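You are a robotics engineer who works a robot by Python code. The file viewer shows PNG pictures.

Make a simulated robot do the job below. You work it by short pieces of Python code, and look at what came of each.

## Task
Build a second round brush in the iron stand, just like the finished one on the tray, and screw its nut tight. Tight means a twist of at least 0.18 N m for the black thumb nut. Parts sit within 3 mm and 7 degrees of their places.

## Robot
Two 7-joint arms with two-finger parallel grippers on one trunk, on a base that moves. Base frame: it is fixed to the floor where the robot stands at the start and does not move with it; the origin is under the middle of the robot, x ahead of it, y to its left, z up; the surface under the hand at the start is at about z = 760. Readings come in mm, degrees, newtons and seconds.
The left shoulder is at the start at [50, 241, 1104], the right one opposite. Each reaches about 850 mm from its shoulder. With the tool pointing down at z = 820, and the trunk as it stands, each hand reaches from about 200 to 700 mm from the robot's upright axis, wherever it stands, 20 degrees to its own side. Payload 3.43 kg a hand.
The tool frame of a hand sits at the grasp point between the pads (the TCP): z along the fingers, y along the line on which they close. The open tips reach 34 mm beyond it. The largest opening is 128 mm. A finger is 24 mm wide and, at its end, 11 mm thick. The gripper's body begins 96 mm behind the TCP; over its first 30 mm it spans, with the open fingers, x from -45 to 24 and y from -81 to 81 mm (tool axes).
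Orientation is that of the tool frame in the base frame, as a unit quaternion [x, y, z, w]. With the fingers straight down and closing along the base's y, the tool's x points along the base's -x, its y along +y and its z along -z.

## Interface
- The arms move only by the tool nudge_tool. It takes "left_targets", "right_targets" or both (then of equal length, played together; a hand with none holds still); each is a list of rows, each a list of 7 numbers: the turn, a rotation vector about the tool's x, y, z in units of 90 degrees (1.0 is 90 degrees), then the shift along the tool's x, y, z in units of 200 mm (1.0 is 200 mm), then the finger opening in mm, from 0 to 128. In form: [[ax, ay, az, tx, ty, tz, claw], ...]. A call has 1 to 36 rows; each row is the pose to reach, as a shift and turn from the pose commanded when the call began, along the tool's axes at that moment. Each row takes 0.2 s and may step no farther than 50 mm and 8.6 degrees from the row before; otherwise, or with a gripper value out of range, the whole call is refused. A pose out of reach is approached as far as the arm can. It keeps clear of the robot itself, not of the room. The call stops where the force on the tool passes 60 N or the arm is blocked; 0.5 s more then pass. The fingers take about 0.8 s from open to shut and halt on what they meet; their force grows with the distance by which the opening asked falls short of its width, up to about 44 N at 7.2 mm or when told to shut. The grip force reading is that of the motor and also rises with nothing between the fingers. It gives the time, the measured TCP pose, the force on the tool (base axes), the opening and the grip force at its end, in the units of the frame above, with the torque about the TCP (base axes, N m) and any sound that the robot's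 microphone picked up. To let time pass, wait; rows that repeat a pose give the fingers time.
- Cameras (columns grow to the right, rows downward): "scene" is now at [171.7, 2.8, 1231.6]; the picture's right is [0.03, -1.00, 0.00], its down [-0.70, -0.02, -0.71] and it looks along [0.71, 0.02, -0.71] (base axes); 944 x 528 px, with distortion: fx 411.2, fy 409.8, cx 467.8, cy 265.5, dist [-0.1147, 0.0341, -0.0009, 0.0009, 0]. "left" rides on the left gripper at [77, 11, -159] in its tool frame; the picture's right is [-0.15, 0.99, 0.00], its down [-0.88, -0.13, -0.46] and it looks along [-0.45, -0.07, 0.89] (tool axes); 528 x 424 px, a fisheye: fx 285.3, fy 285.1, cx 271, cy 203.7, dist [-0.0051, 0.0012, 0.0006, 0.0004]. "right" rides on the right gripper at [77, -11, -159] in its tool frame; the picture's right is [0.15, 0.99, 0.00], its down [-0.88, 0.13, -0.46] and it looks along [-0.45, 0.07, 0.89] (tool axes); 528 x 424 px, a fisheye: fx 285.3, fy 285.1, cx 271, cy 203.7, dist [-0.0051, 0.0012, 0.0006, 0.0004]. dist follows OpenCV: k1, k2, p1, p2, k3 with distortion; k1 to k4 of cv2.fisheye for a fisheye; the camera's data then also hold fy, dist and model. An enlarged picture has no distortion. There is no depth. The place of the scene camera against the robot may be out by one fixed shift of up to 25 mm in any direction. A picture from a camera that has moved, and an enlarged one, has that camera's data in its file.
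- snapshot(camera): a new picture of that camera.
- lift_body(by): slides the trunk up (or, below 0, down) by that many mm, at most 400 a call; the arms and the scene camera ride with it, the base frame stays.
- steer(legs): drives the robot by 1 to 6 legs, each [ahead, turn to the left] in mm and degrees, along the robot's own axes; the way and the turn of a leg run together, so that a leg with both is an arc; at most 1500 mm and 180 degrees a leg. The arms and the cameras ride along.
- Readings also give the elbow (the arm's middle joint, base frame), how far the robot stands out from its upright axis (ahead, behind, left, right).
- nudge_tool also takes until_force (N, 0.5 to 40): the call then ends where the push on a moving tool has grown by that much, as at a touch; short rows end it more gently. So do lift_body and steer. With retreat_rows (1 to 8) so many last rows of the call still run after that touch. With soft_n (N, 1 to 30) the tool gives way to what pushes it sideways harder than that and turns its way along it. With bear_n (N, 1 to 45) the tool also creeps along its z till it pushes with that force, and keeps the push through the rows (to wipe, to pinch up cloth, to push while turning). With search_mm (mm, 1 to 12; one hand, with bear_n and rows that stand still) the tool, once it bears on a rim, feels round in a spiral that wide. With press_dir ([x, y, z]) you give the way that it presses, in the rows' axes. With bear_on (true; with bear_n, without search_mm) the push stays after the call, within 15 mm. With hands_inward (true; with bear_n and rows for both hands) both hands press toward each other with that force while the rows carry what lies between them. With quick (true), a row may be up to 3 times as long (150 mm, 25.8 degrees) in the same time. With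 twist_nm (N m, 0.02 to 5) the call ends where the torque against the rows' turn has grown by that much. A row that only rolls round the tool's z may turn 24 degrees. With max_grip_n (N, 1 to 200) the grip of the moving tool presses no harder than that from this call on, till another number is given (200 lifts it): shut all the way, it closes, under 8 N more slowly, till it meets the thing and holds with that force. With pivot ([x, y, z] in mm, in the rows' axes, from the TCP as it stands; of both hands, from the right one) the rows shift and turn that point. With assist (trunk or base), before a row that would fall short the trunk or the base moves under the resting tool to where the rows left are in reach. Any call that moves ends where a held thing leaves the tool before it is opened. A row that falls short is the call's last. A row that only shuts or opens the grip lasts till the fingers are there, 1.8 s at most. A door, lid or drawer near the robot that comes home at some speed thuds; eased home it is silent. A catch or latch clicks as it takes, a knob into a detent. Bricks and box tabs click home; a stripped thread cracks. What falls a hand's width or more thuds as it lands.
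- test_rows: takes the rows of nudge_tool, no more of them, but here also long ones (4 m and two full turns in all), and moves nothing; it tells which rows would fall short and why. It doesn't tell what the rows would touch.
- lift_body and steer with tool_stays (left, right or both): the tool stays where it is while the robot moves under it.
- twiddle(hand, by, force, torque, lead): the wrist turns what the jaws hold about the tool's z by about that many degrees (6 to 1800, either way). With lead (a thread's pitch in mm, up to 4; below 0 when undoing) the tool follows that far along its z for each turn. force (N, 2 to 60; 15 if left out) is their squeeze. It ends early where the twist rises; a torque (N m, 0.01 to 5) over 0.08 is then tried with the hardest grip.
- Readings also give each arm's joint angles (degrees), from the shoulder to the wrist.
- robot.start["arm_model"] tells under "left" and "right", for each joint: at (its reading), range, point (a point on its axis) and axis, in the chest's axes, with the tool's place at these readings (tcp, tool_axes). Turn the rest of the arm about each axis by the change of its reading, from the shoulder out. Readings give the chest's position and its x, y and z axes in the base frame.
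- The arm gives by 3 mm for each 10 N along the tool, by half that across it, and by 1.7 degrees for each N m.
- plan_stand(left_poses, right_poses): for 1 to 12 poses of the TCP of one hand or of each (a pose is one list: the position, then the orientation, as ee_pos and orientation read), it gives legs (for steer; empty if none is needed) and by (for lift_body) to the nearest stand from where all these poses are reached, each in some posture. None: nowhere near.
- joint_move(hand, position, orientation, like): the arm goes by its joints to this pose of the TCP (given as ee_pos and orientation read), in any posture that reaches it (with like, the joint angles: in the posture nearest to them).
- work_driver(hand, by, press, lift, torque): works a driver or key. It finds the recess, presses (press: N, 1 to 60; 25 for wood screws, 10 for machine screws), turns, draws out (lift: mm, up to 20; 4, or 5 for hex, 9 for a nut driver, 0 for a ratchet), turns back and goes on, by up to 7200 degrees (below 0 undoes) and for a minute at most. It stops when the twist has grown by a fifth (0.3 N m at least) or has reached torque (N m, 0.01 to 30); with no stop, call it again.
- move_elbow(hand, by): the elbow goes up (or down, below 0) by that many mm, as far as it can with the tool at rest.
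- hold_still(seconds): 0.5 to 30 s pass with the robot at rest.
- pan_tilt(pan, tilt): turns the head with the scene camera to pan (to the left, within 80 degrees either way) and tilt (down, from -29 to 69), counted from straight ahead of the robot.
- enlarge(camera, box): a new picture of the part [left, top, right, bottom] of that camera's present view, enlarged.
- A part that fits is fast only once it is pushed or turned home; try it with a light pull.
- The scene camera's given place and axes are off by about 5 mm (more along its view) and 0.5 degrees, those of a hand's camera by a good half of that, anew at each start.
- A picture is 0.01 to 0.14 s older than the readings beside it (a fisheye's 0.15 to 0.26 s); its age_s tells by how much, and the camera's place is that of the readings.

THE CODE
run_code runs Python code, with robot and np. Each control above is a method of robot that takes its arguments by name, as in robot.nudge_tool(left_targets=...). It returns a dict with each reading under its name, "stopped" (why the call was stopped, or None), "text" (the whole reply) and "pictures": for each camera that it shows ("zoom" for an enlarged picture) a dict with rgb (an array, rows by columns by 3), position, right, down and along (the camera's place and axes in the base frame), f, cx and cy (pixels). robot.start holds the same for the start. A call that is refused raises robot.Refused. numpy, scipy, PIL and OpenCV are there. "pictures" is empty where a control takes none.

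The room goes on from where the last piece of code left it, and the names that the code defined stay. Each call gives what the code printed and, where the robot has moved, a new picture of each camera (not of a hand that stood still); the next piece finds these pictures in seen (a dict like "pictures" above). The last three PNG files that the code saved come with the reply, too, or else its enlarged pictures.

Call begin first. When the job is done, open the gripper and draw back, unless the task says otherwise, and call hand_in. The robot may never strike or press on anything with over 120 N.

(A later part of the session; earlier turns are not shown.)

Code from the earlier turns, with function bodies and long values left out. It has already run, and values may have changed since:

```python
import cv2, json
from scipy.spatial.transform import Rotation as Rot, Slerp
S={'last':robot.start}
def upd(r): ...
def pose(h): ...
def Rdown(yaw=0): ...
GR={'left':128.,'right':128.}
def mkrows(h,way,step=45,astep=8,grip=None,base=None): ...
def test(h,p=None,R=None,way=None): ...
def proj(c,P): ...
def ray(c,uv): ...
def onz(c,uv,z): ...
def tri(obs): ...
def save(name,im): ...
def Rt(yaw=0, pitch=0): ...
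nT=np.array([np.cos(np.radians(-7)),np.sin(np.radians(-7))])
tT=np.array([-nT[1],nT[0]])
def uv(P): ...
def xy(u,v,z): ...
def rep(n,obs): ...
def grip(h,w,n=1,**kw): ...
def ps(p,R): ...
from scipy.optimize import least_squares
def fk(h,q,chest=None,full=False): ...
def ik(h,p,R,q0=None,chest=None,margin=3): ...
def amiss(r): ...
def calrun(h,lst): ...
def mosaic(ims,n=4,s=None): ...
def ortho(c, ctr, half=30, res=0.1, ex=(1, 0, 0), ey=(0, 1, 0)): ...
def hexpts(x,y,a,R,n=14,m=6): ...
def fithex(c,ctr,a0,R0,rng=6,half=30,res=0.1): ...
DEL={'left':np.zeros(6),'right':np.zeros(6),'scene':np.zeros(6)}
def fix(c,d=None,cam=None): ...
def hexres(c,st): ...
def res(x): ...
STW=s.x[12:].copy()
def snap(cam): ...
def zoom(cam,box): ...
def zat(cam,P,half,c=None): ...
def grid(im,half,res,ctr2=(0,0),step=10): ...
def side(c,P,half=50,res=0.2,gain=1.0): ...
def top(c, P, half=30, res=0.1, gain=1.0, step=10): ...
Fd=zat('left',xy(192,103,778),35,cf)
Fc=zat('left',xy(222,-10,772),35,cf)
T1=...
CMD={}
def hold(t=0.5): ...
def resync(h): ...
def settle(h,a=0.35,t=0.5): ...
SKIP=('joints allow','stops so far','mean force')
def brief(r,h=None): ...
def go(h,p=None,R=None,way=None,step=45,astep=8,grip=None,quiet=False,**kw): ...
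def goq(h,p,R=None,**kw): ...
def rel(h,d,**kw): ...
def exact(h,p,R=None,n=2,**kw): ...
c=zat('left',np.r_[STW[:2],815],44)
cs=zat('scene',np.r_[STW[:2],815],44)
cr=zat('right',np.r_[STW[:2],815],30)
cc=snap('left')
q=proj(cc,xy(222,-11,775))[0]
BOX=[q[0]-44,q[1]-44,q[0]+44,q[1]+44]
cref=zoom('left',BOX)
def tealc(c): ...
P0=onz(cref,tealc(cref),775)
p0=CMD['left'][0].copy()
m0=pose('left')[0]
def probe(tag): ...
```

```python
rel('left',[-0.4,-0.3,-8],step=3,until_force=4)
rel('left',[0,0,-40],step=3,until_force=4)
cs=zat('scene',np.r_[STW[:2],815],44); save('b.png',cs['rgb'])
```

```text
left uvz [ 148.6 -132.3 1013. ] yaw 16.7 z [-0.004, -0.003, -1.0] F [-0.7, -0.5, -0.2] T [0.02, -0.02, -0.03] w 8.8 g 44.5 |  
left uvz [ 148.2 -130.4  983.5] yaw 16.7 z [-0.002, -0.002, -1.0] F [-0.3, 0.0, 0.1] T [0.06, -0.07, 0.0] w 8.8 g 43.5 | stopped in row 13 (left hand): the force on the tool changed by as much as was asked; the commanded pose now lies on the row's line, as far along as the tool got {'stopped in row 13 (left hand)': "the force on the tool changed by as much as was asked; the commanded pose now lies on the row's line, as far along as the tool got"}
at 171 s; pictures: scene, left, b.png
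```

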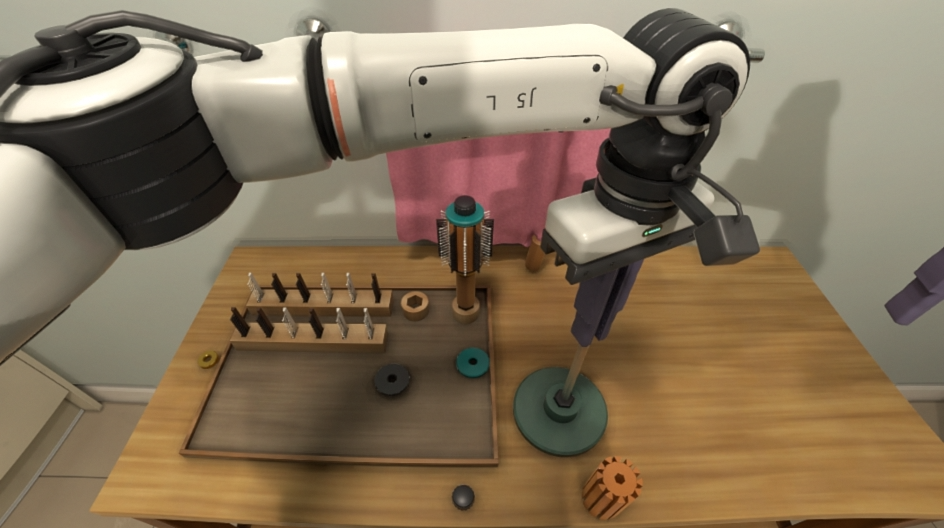

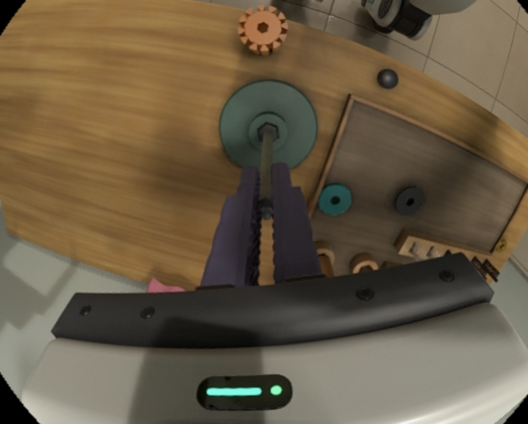

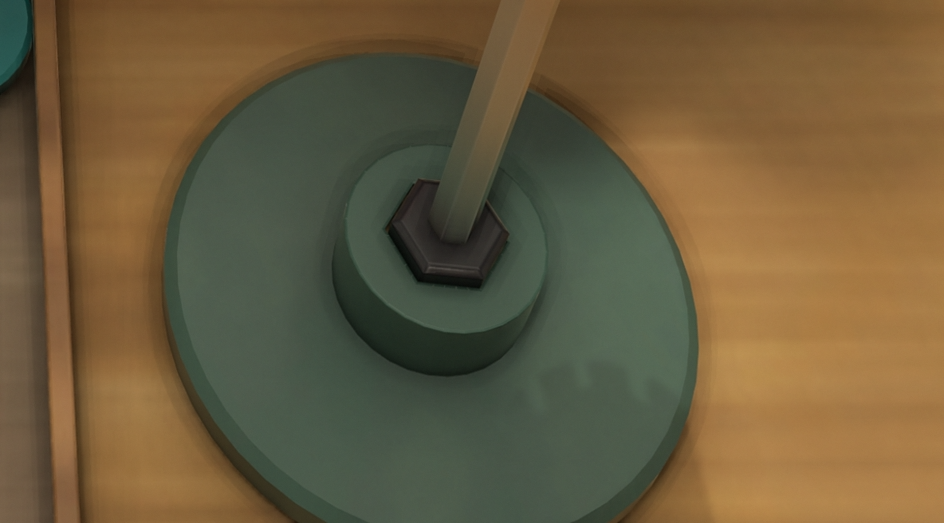

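```python
def brief(r,h=None):
    for k in ([h] if h else ['left','right']):
        R=Rot.from_quat(r[k+'_orientation']).as_matrix()
        yaw=np.degrees(np.arctan2(R[1,1],R[0,1]))-90
        print(k,'uvz',uv(np.array(r[k+'_ee_pos'])).round(1),'yaw %.1f'%((yaw+180)%360-180),'z',np.round(R[:,2],3).tolist(),'F',r.get(k+'_mean force',r[k+'_force']),'T',r[k+'_ft_torque'],'w',r[k+'_width'],'g',r[k+'_grip_force'],end=' ')
    ex={k:v for k,v in r.items() if k not in robot.start and not any(s in k for s in SKIP+('stopped in',))}
    print('|',(r['stopped'] or '').split(';')[0],ex if ex else '')
rel('left',[0,0,-4],step=1,until_force=7)
grip('left',30)
rel('left',[0,0,90],quiet=True)
c1=zat('left',np.r_[STW[:2],1005],44)
go('left',way=[(xy(150,60,1080),Rt(0,0)),(xy(150,230,1060),Rt(-7,0))],quiet=True)
go('right',way=[(xy(200,-330,1050),Rt(-7,20)),(xy(300,-250,950),Rt(10,40))],grip=70)
hd=xy(418,-127,800)
h1=zat('right',hd,55); c2=zat('right',np.r_[STW[:2],1005],30,)  if False else None
save('a.png',np.hstack([side(h1,hd,60,.24,1.3),top(c1,np.r_[STW[:2],1005],25,.1)]))
```

```text
left uvz [ 148.1 -130.3  983.5] yaw 16.7 z [-0.002, -0.002, -1.0] F [1.0, -0.4, -0.4] T [0.04, -0.1, 0.01] w 8.8 g 43.8 | stopped in row 4 (left hand): the force on the tool changed by as much as was asked 
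left uvz [ 148.  -130.9  983.5] yaw 16.7 z [-0.002, -0.002, -1.0] F [-0.16, 0.16, 0.43] T [0.0, -0.02, 0.02] w 29.5 g 0.0 |  
right uvz [ 298.9 -250.   950.9] yaw 9.7 z [0.634, 0.107, -0.766] F [0.2, -1.3, -0.2] T [0.0, -0.02, -0.02] w 69.7 g 0.0 |
at 180 s; pictures: scene, right, left, a.png
```

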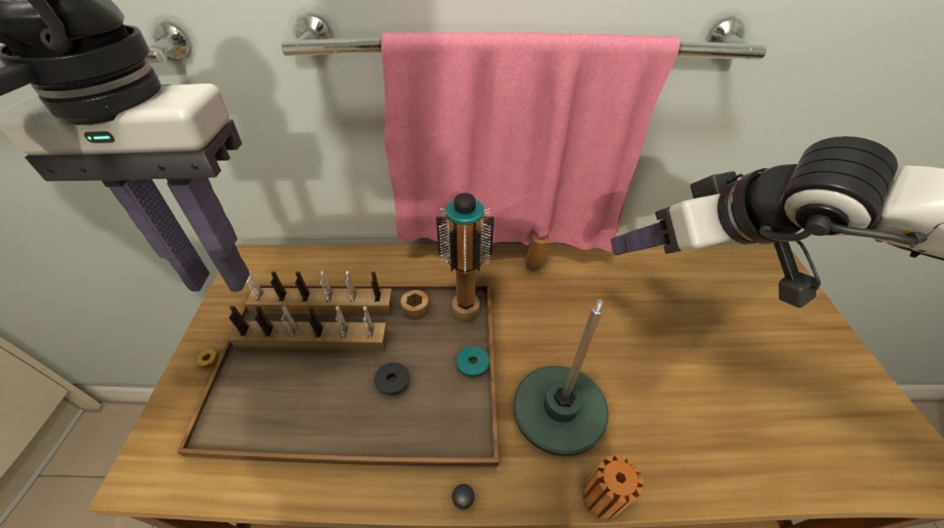

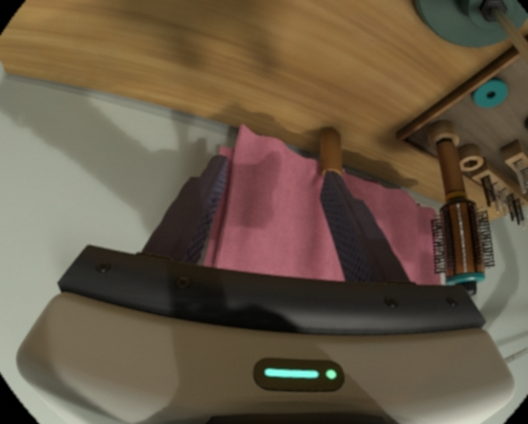

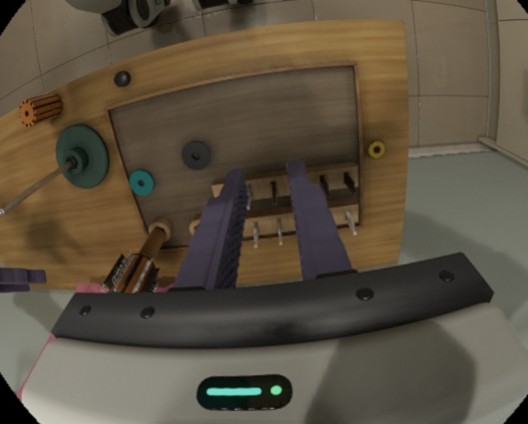

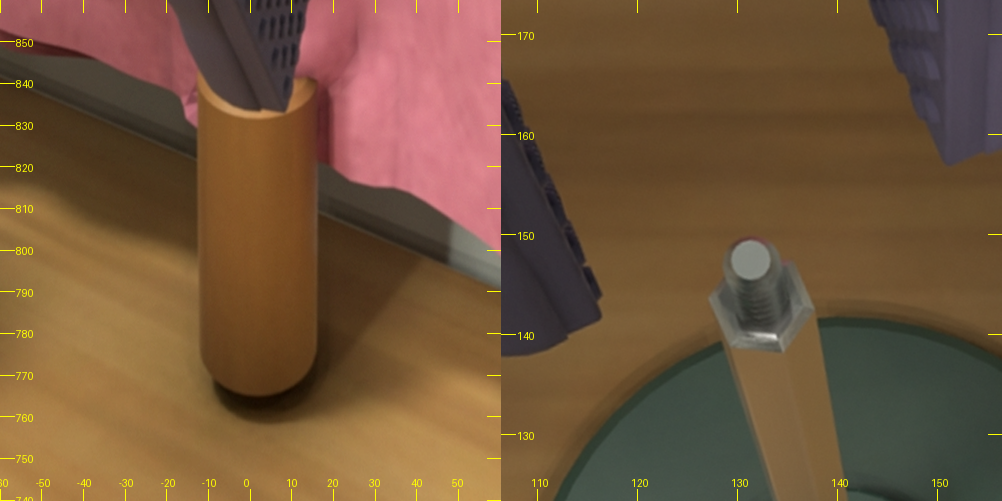

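```python
go('right',xy(340,-180,860),Rt(20,45))
h2=zat('right',hd,65)
go('right',xy(335,-215,830),Rt(35,60))
h3=zat('right',hd,65)
save('a.png',np.hstack([side(h2,hd,55,.16,1.3),side(h3,hd,55,.16,1.3)]))
print(uv(h1['position']),uv(h2['position']),uv(h3['position']),S['last']['right_joint angles'])
```

```text
right uvz [ 340.1 -180.9  860.2] yaw 20.1 z [0.667, 0.246, -0.704] F [0.4, -0.8, 0.2] T [0.01, -0.01, -0.01] w 69.7 g 0.1 |  
right uvz [ 334.6 -215.4  830.5] yaw 35.0 z [0.711, 0.497, -0.498] F [-0.8, -0.3, -0.1] T [-0.02, -0.01, 0.0] w 69.7 g 0.1 |  
[ 146.87 -310.49 1024.96] [ 196.9  -269.01  919.68] [ 213.02 -344.98  842.87] [78.9, 49.6, -121.2, 81.4, -125.0, -12.0, -151.6]
at 182 s; pictures: scene, right, a.png
```

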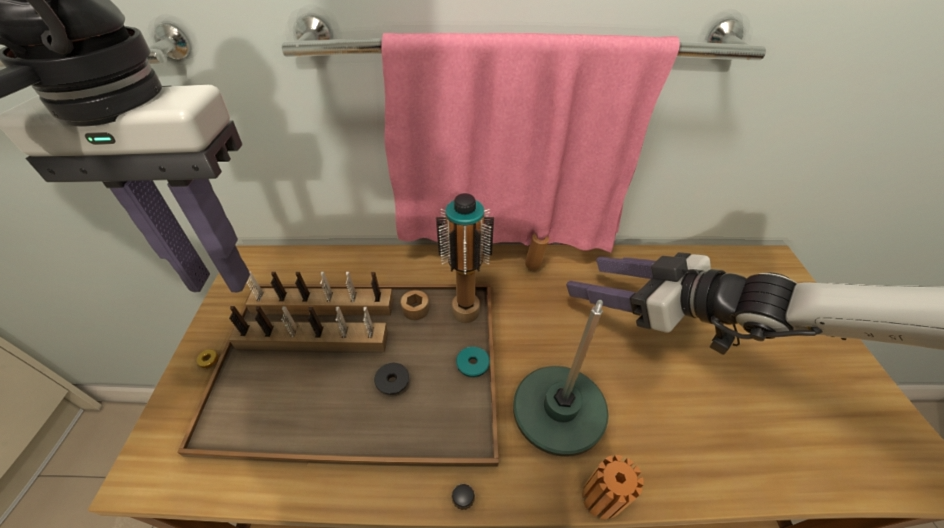

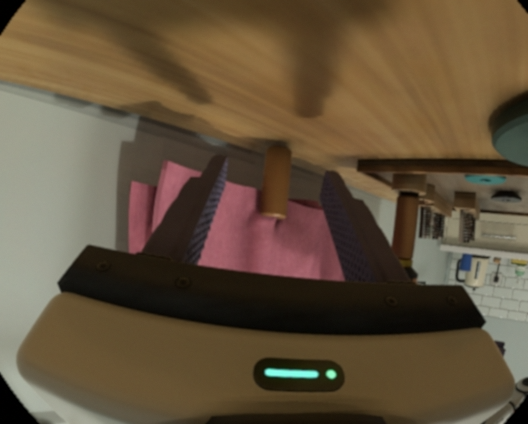

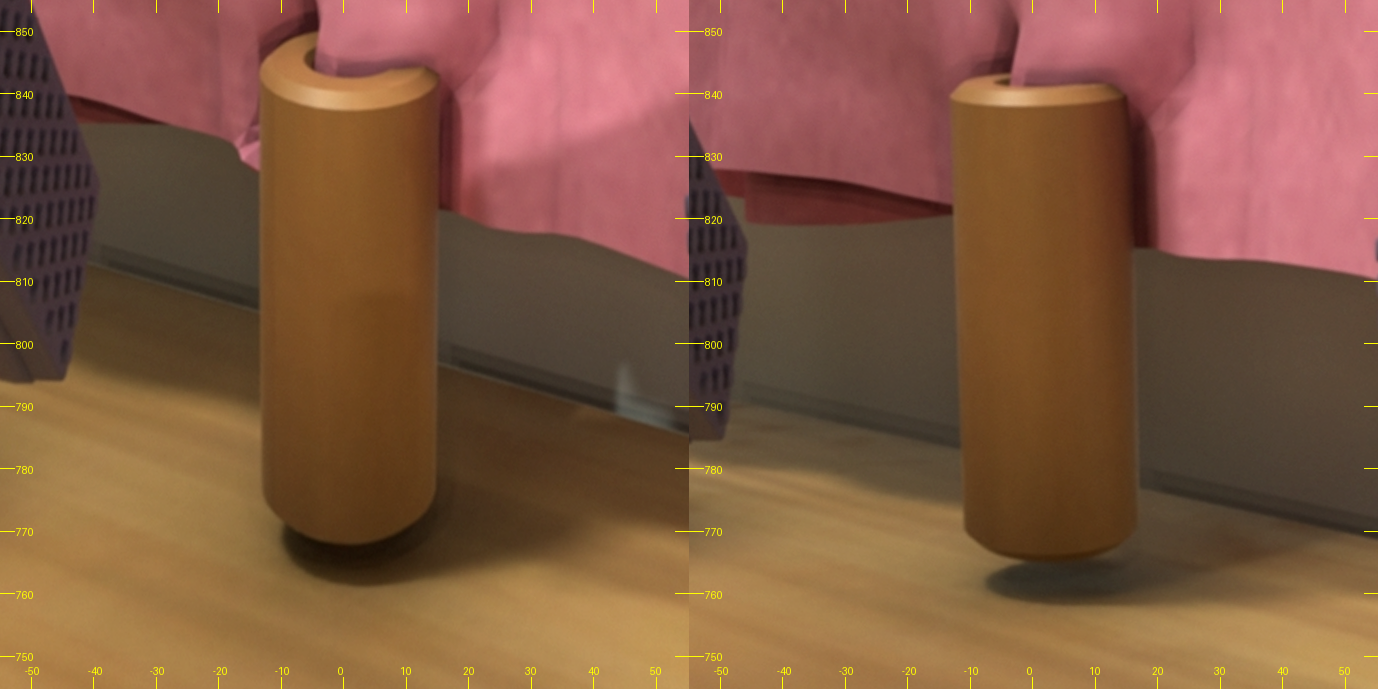

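```python
go('right',xy(350,-165,880),Rt(15,25))
h4=zat('right',xy(418,-128,840),44)
hs=zoom('scene',[490,205,590,275])
save('a.png',np.clip(h4['rgb'][::-1,::-1]*1.3,0,255).astype('u1')); save('b.png',hs['rgb'])
def sidept(c,P,x,z):
    d=np.array(P)-c['position']; d[2]=0; d/=np.linalg.norm(d); ex=np.array([d[1],-d[0],0])
    return proj(c,np.array([P[0],P[1],z])+x*ex)[0]
```

```text
right uvz [ 349.8 -165.   879.9] yaw 14.8 z [0.406, 0.108, -0.908] F [-0.2, 0.6, -1.3] T [0.02, 0.02, -0.03] w 69.7 g 0.1 |
at 184 s; pictures: scene, right, a.png, b.png
```

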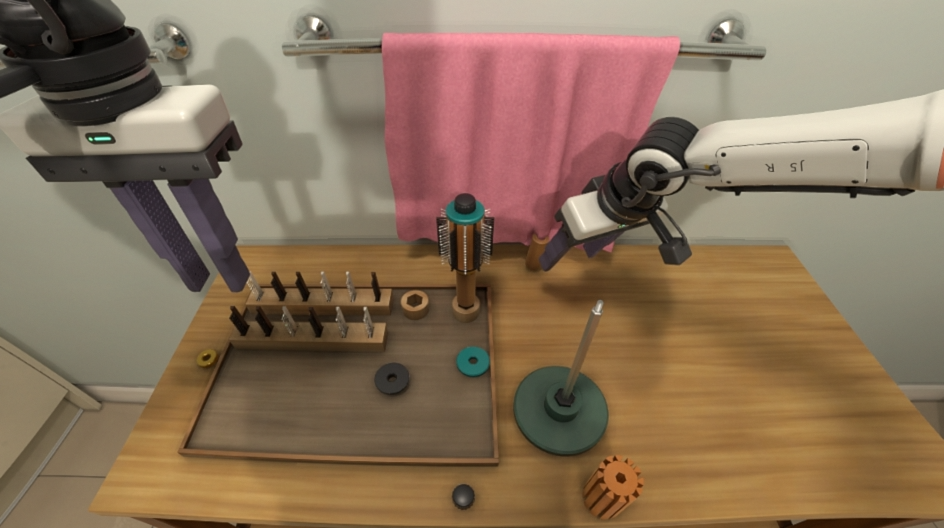

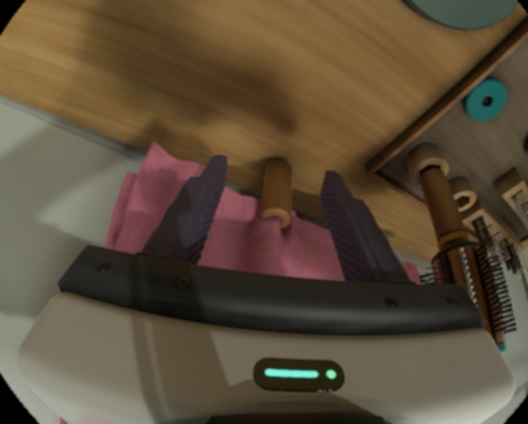

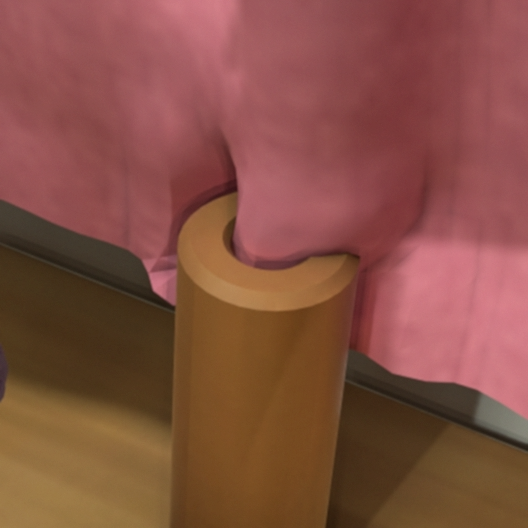

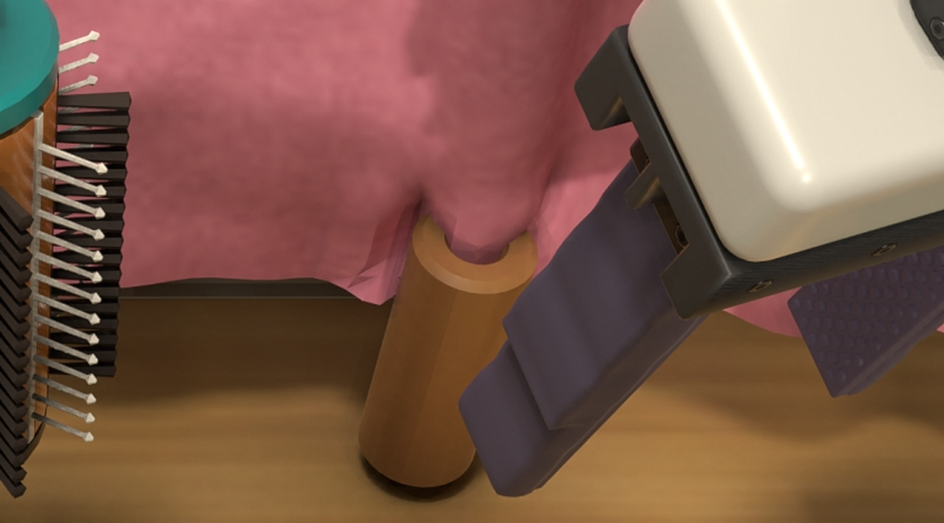

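```python
Pt=rep('top',[(h2,sidept(h2,hd,1.0,843)),(h3,sidept(h3,hd,1.0,839.7)),(h4,(528-268,528-254))])
Pb=rep('bot',[(h2,sidept(h2,hd,0.9,775.5)),(h3,sidept(h3,hd,3.0,770)),(h1,sidept(h1,hd,2,776))])
print(np.linalg.norm(Pt-Pb))
```

```text
top [ 779.93 -223.46  840.8 ] uv [ 420.35 -126.74  840.8 ] [1.52, 1.24, 0.71]
bot [ 788.   -219.61  768.14] uv [ 427.89 -121.94  768.14] [1.14, 0.92, 0.83]
73.20115358316524
at 184 s; pictures: none, as the robot has not moved
```

```python
test('right',xy(345,-290,850),Rt(55,58))
go('right',xy(345,-290,850),Rt(55,58),grip=70)
hd=xy(424,-124,805)
h5=zat('right',hd,50)
save('a.png',side(h5,hd,55,.16,1.3)); print(uv(h5['position']))
```

```text
right hand would fall short: row 1, 2, 3 (row 1: joint 7 at its end (1 is at the shoulder); short by 5.0 mm and 2.0 degrees; another posture of the arm reaches the last pose; with assist the robot looks for a place from which the rows are in reach)
right uvz [ 348.9 -201.2  871.1] yaw 26.6 z [0.493, 0.282, -0.823] F [-0.7, 0.0, 0.5] T [0.0, 0.02, -0.01] w 69.7 g 0.0 |  {'right hand out of reach, approached as far as the arm can': 'row 3 (row 3: joint 7 at its end (1 is at the shoulder); short by 18.0 mm and 7.0 degrees)'}
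[ 230.19 -302.31  957.51]
at 185 s; pictures: scene, right, a.png
```

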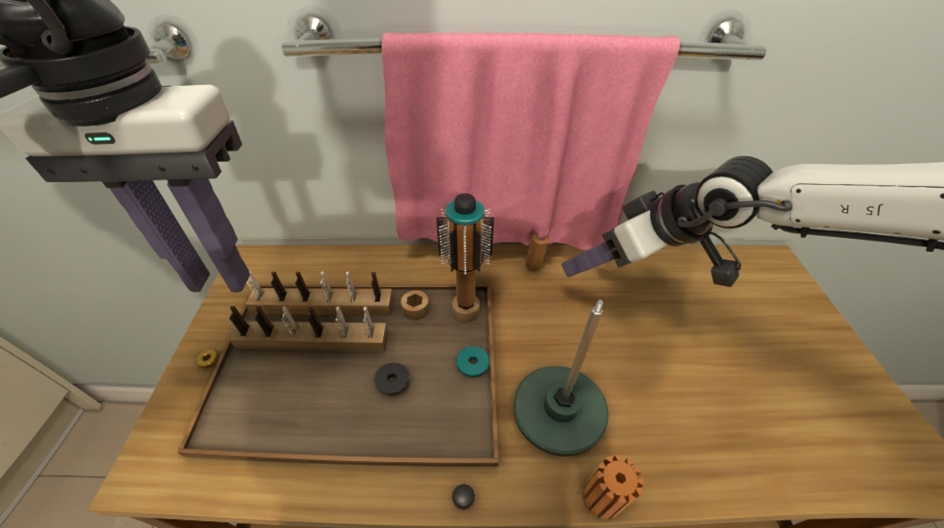

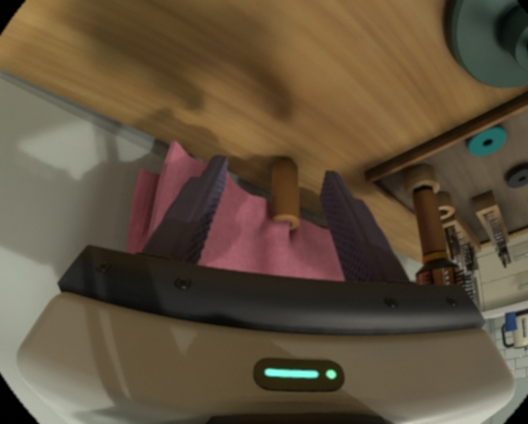

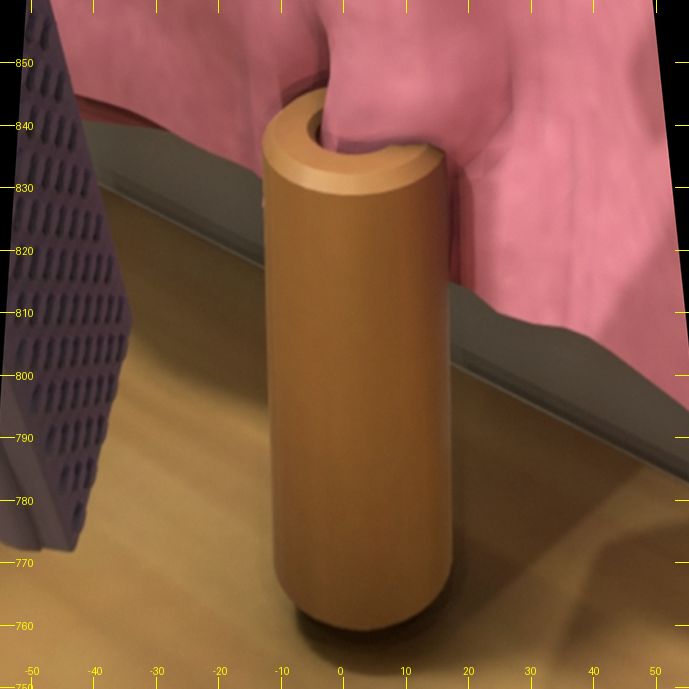

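```python
sA=zoom('scene',[360,270,640,427]); sB=zoom('scene',[390,180,590,292])
save('a.png',sA['rgb']); save('b.png',sB['rgb'])
```

```text
at 185 s; pictures: a.png, b.png
```

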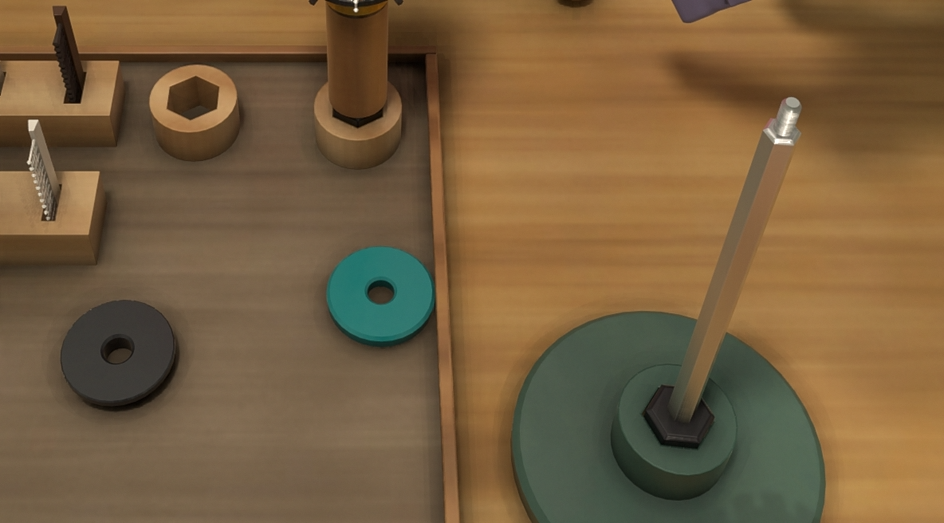

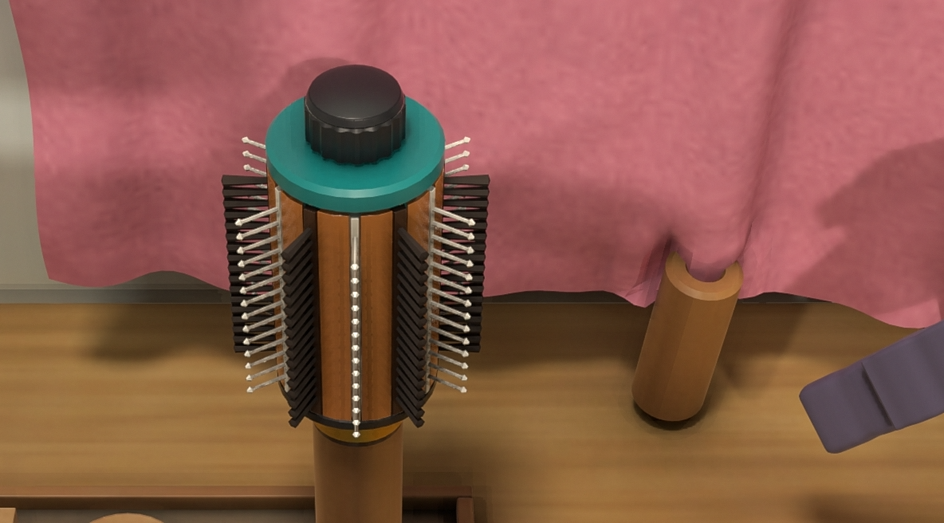

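```python
def toppt(c,P,x,u): # point given in 'top' picture coordinates at P's height
    return proj(c,xy(u,-x,P[2]))[0]
capP=rep('cap',[(T1[3],toppt(T1[3],[0,0,775],11.6,222.0)),(Fc,toppt(Fc,[0,0,775],11.8,227.3))])
coneP=rep('cone',[(T1[4],toppt(T1[4],[0,0,781],-104.4,189.4)),(Fd,sidept(Fd,xy(192,103,778),-2.8,782.3))])
obs=[(sA,(792,102),xy(147.5,-131.3,1005.5)),(sA,(678,419),xy(148.5,-131.5,801.5)),(sA,(381,291),capP),(sA,(117,349),coneP),(sA,(193,98),xy(322.5,82.3,795)),(sB,(355,142),xy(319.7,0.4,984))]
def rs(d): return np.concatenate([np.cross(P-fix(c,d)['position'],ray(fix(c,d),q))/.7 for c,q,P in obs]+[d/[.5,.5,.5,15,15,15]])
s=least_squares(rs,np.zeros(6)); DEL['scene']=s.x; print(s.x,s.fun[:18].reshape(-1,3)*.7)
sB=fix(sB)
Pt=rep('top',[(sB,(705,273)),(h2,sidept(h2,xy(418,-127,800),1.0,843)),(h3,sidept(h3,xy(418,-127,800),1.0,839.7)),(h5,sidept(h5,hd,1.7,837))])
Pb=rep('bot',[(sB,(670,396)),(h2,sidept(h2,xy(418,-127,800),0.9,775.5)),(h3,sidept(h3,xy(418,-127,800),3.0,770)),(h5,sidept(h5,hd,3.2,770.5))])
```

```text
cap [597.74 -84.62 778.97] uv [222.6  -11.14 778.97] [0.39, 0.39]
cone [579.23  34.11 783.38] uv [189.75 104.44 783.38] [0.59, 0.59]
[-0.43  0.04 -0.12  2.85  8.63  9.1 ] [[ 0.22 -0.16  0.25]
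 [-0.69 -0.01 -0.32]
 [-0.37  0.49 -0.27]
 [ 0.55 -0.24  0.28]
 [ 0.29 -0.99  0.18]
 [ 0.03  0.99 -0.1 ]]
top [ 780.72 -224.28  841.05] uv [ 421.23 -127.47  841.05] [2.61, 1.64, 2.16, 2.1]
bot [ 787.66 -221.17  769.44] uv [ 427.75 -123.53  769.44] [2.77, 1.49, 2.31, 1.39]
at 185 s; pictures: none, as the robot has not moved
```

```python
def rot2(a,b):
    a=np.array(a,float)/np.linalg.norm(a); b=np.array(b,float)/np.linalg.norm(b); v=np.cross(a,b); s=np.linalg.norm(v)
    return Rot.from_rotvec(v/s*np.arctan2(s,a@b)) if s>1e-9 else Rot.identity()
def ok(h,way):
    rows=mkrows(h,way,step=60,astep=15,base=CMD[h]); t=robot.test_rows(**{h+'_targets':rows})['text']
    if not t.startswith('every'): print(t)
    return t.startswith('every')
ax=(Pt-Pb)/np.linalg.norm(Pt-Pb); Rl=rot2([0,0,1],ax)
RH0=Rt(18,52); RH=Rl*RH0; zt=RH.apply([0,0,1])
gp=Pb+ax*32; pg=gp-20*zt
print(uv(gp),uv(pg),zt)
way=[(xy(335,-175,880),Rt(12,45)),(pg-65*zt,RH)]
q,e=ik('right',pg,RH); print(q,e,[uv(x).round(0) for x in fk('right',q,full=True)])
if ok('right',way+[(pg,RH)]):
    go('right',way=way,grip=50,step=25)
    h6=zat('right',gp,70); save('a.png',np.clip(h6['rgb'][::-1,::-1]*1.3,0,255).astype('u1'))
```

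```text
[ 424.85 -125.28  801.26] [ 409.53 -132.57  811.85] [ 0.8   0.27 -0.53]
[  51.15   30.93  -73.32   70.52 -152.91   20.74 -140.7 ] 0.0011006457971240251 [array([-225., -177., 1193.]), array([-225., -241., 1193.]), array([-163., -289., 1143.]), array([  -6., -384., 1024.]), array([  75., -342.,  990.]), array([ 229., -219.,  937.]), array([ 271., -199.,  908.])]
right uvz [ 357.6 -158.   845.9] yaw 18.1 z [0.802, 0.269, -0.534] F [0.4, 0.1, 0.6] T [0.01, -0.02, 0.02] w 49.8 g 0.1 |
at 187 s; pictures: scene, right, a.png
```

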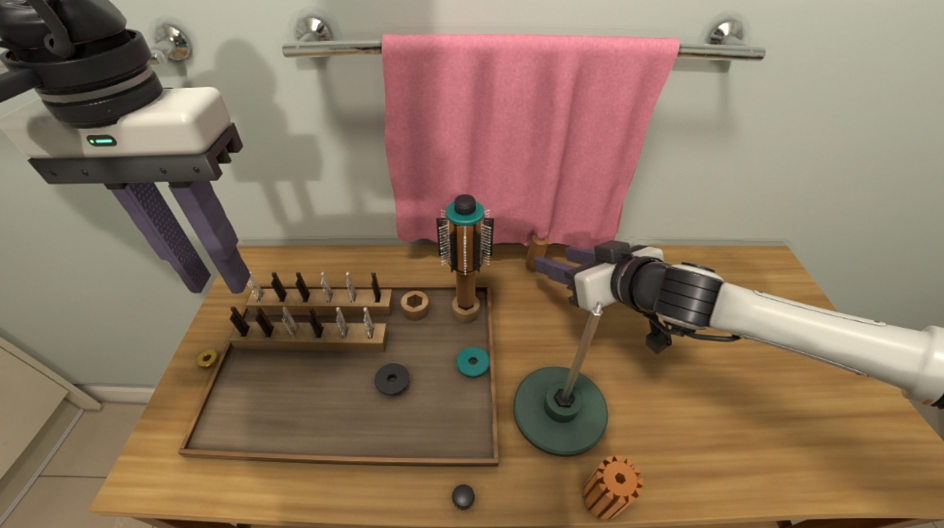

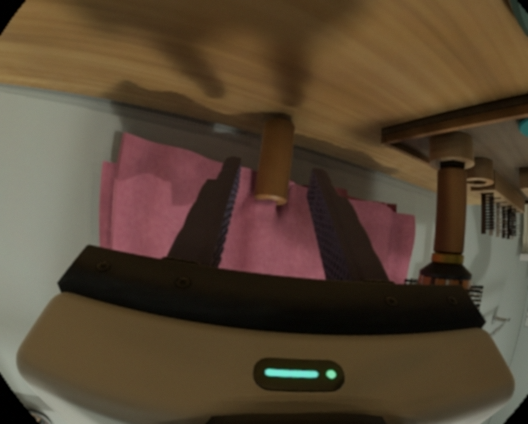

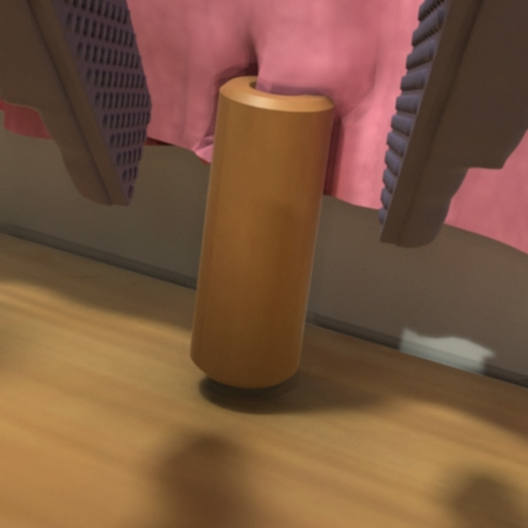

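```python
go('right',pg,RH,step=6,until_force=4); print(settle('right')); brief(S['last'],'right')
h7=zat('right',gp,85); save('a.png',np.clip(h7['rgb'][::-1,::-1]*1.3,0,255).astype('u1'))
```

```text
right uvz [ 408.7 -133.4  812. ] yaw 18.3 z [0.802, 0.271, -0.532] F [-1.0, -0.5, -0.6] T [0.01, 0.01, 0.01] w 49.8 g 0.0 |  
(array([-1.08, -0.58,  0.45]), array([-0.07,  0.27,  0.08]))
right uvz [ 408.5 -133.3  812.3] yaw 18.1 z [0.802, 0.269, -0.534] F [-0.25, 0.07, 0.07] T [0.01, 0.0, -0.02] w 49.8 g 0.2 |
at 191 s; pictures: scene, right, a.png
```

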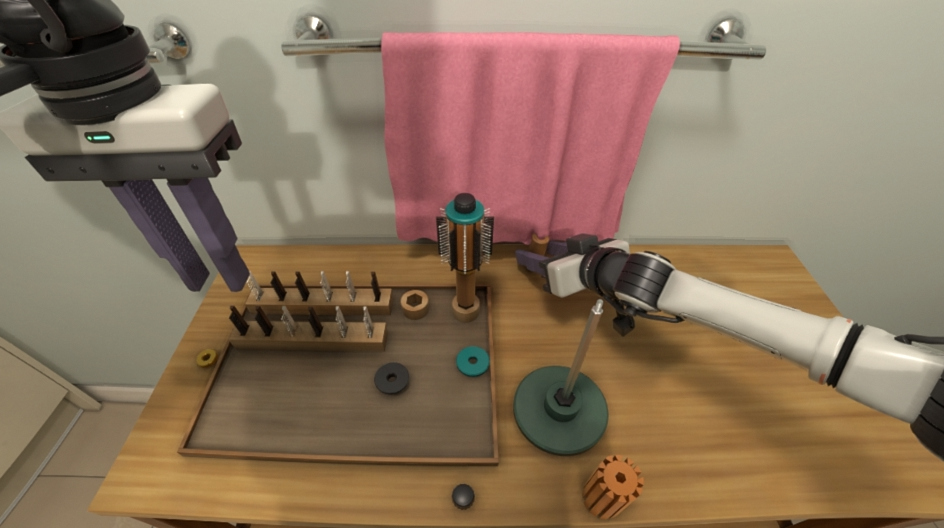

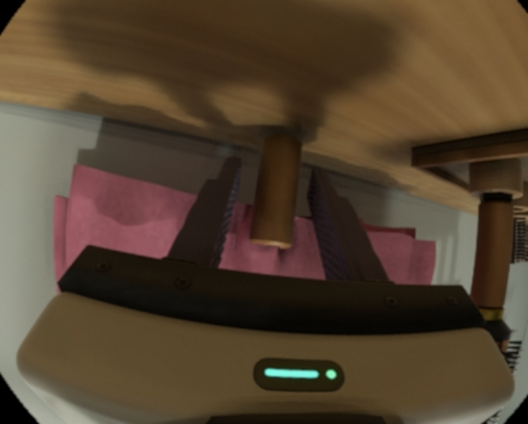

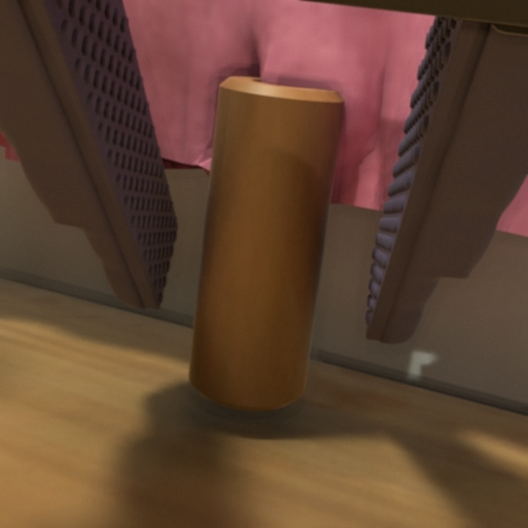

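```python
rel('right',RH.apply([0,1.3,1]),quiet=True)
grip('right',0); hold(); brief(S['last'],'right')
rel('right',np.r_[-5*nT,-2],step=2,until_force=5); hold(); brief(S['last'],'right')
if not S['last']['stopped']:
    rel('right',np.r_[-10*nT,0],step=2,until_force=5); hold(); brief(S['last'],'right')
h8=zat('right',gp,85); save('a.png',np.clip(h8['rgb'][::-1,::-1]*1.3,0,255).astype('u1'))
```

```text
right uvz [ 409.3 -132.   812.8] yaw 18.0 z [0.803, 0.266, -0.534] F [-0.09, 0.12, -0.12] T [0.0, -0.02, -0.01] w 28.2 g 43.9 |  
right uvz [ 409.3 -132.1  812.9] yaw 18.0 z [0.803, 0.266, -0.534] F [-0.18, 0.01, 0.32] T [0.0, 0.03, -0.02] w 28.2 g 44.0 |  
right uvz [ 404.  -133.4  809.2] yaw 18.0 z [0.803, 0.266, -0.534] F [-0.5, 0.2, 1.2] T [-0.01, -0.02, -0.04] w 28.2 g 43.5 |  
right uvz [ 403.4 -131.4  810.7] yaw 18.0 z [0.803, 0.266, -0.534] F [0.19, 0.26, 0.3] T [0.0, -0.01, 0.0] w 28.2 g 44.3 |  
right uvz [ 393.  -131.2  809.5] yaw 18.0 z [0.803, 0.266, -0.534] F [0.4, -0.1, 0.6] T [-0.01, -0.01, 0.0] w 28.2 g 43.9 |  
right uvz [ 393.1 -131.4  809.3] yaw 18.0 z [0.803, 0.266, -0.534] F [0.27, -0.23, 0.46] T [-0.04, -0.02, 0.02] w 28.2 g 43.8 |
at 197 s; pictures: scene, right, a.png
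```

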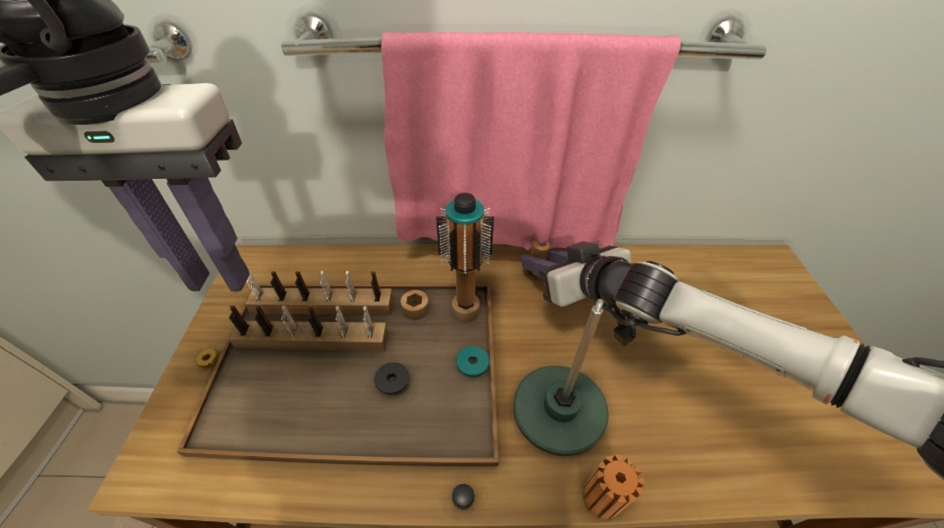

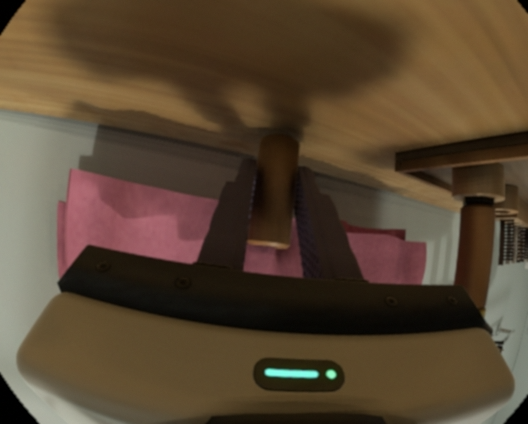

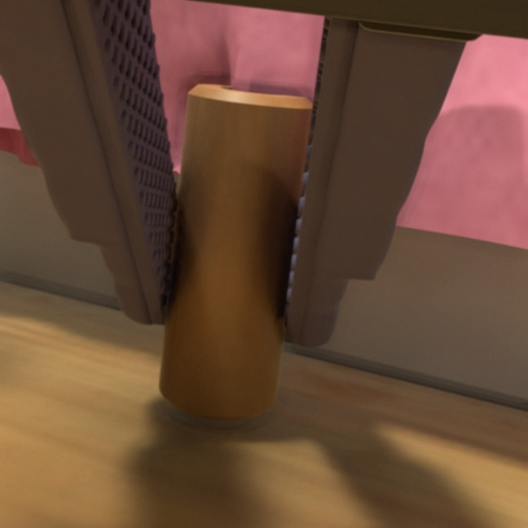

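```python
ims=[zoom('scene',[470,190,630,280])['rgb']]
for i in range(2):
    r=rel('right',np.r_[-18*nT-6*tT,0],step=2,until_force=4); hold(); brief(S['last'],'right')
    ims.append(zoom('scene',[470,190,630,280])['rgb'])
    if r['stopped']: break
save('b.png',np.vstack([i[100:450] for i in ims]))
h8=zat('right',pose('right')[0]+20*zt,85); save('a.png',np.clip(h8['rgb'][::-1,::-1]*1.3,0,255).astype('u1'))
```

```text
right uvz [ 376.3 -137.3  809.5] yaw 18.0 z [0.803, 0.268, -0.532] F [0.0, -0.2, -0.5] T [0.0, 0.0, -0.01] w 28.2 g 44.2 |  
right uvz [ 376.4 -137.2  809.4] yaw 18.1 z [0.802, 0.269, -0.534] F [0.01, -0.38, -0.19] T [0.03, 0.0, -0.02] w 28.2 g 43.7 |  
right uvz [ 357.1 -143.2  809.6] yaw 18.1 z [0.802, 0.269, -0.534] F [-0.4, 0.5, 0.2] T [0.02, 0.01, 0.01] w 28.2 g 44.1 |  
right uvz [ 357.2 -143.2  809.5] yaw 18.1 z [0.802, 0.269, -0.534] F [0.31, 0.48, 0.3] T [-0.02, -0.05, 0.01] w 28.2 g 44.2 |
at 204 s; pictures: scene, right, b.png, a.png
```

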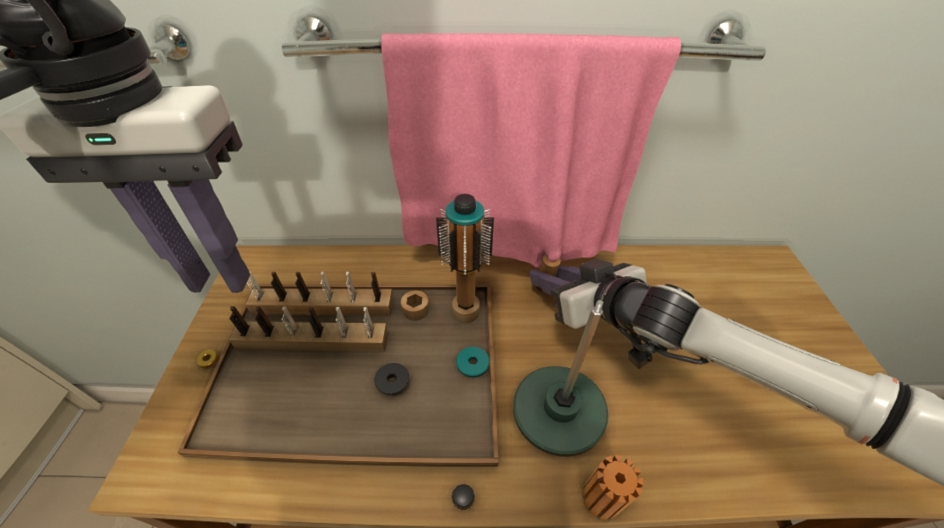

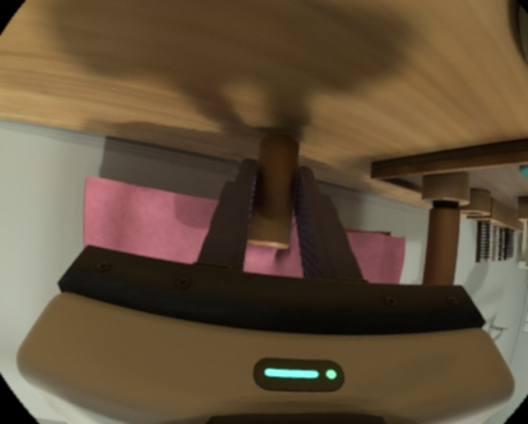

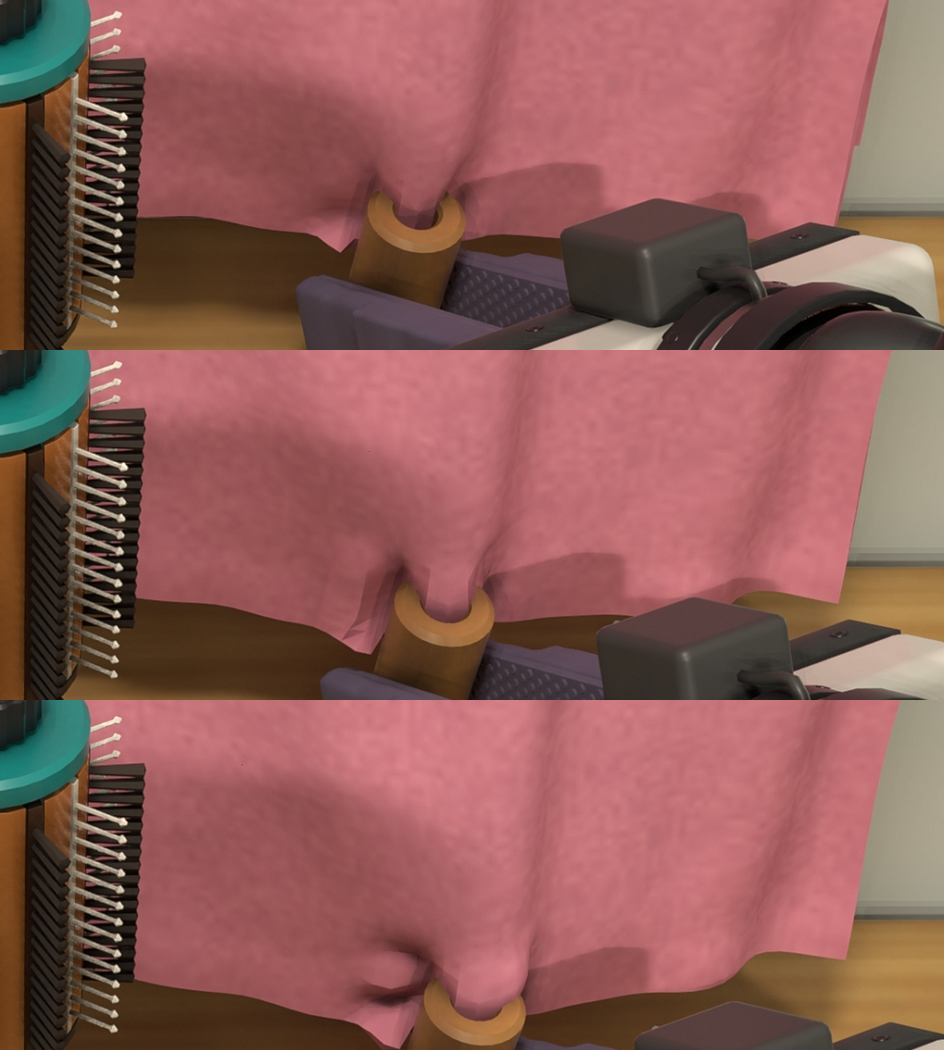

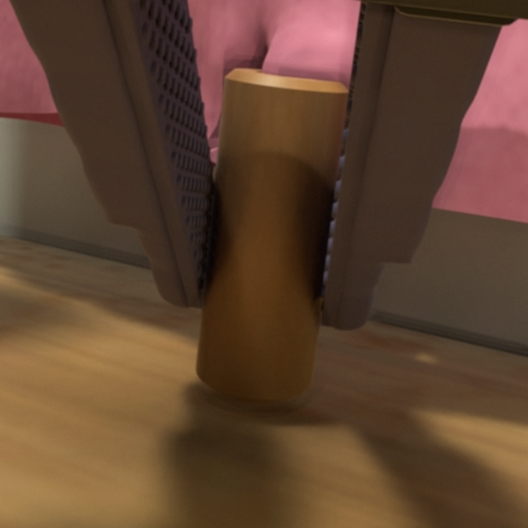

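```python
way=[(xy(280,300,1000),Rt(-30,40)),(xy(330,260,950),Rt(-50,55))]
if ok('left',way):
    go('left',way=way,grip=128)
    w0=zat('left',xy(430,60,850),90); save('a.png',side(w0,xy(440,110,850),120,.3,1.3))
hold(2); brief(S['last'],'right')
```

```text
left hand would fall short: row 5, 6 (row 5: joint 7 at its end (1 is at the shoulder); short by 8.0 mm and 2.0 degrees; another posture of the arm reaches the last pose; with assist the robot looks for a place from which the rows are in reach)
right uvz [ 357.1 -143.1  809.5] yaw 18.1 z [0.802, 0.269, -0.534] F [0.17, 0.06, 0.32] T [0.02, 0.0, -0.01] w 28.2 g 43.8 |
at 207 s; pictures: scene
```

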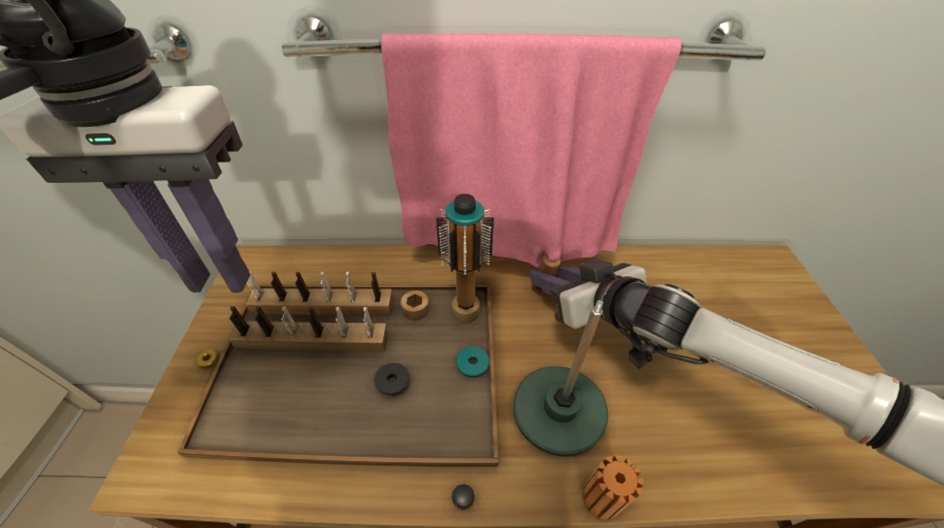

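```python
way=[(xy(280,280,1000),Rt(-20,40)),(xy(330,250,950),Rt(-35,50))]
if ok('left',way): go('left',way=way,grip=128)
def watch():
    return zoom('scene',[490,20,640,104]),zat('left',xy(430,20,850),70),zoom('scene',[480,215,640,305])
def slip(a,b):
    A=cv2.cvtColor(a['rgb'],cv2.COLOR_RGB2GRAY).astype('f4');B=cv2.cvtColor(b['rgb'],cv2.COLOR_RGB2GRAY).astype('f4')
    A-=cv2.GaussianBlur(A,(0,0),8);B-=cv2.GaussianBlur(B,(0,0),8); out=[]
    for x in (150,400,650):
        t=A[160:280,x:x+140]; m=cv2.matchTemplate(B[100:420,x-60:x+200],t,cv2.TM_CCOEFF_NORMED); _,v,_,l=cv2.minMaxLoc(m); out.append((l[0]-60,l[1]-60,round(v,2)))
    return out
wa=watch()
r=rel('right',np.r_[-20*nT-10*tT,0],step=2,until_force=4); hold(2); brief(S['last'],'right')
wb=watch(); print(slip(wa[0],wb[0]))
save('a.png',np.hstack([wa[1]['rgb'][::-1,::-1],wb[1]['rgb'][::-1,::-1]])); save('b.png',wb[2]['rgb'])
```

```text
left uvz [326.7 249.1 950.6] yaw -34.6 z [0.633, -0.433, -0.641] F [-0.6, 0.6, -1.2] T [0.04, -0.01, 0.01] w 127.5 g 0.0 |  
right uvz [ 337.5 -154.2  809.6] yaw 18.0 z [0.802, 0.268, -0.533] F [0.7, 0.0, 0.4] T [0.03, -0.03, 0.02] w 28.2 g 43.6 |  
right uvz [ 337.6 -153.9  809.7] yaw 18.0 z [0.802, 0.268, -0.533] F [-0.02, 0.09, 0.13] T [0.02, -0.03, 0.0] w 28.2 g 43.5 |  
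[(9, 15, 0.76), (8, 9, 0.77), (8, 2, 0.81)]
at 214 s; pictures: scene, right, left, a.png, b.png
```

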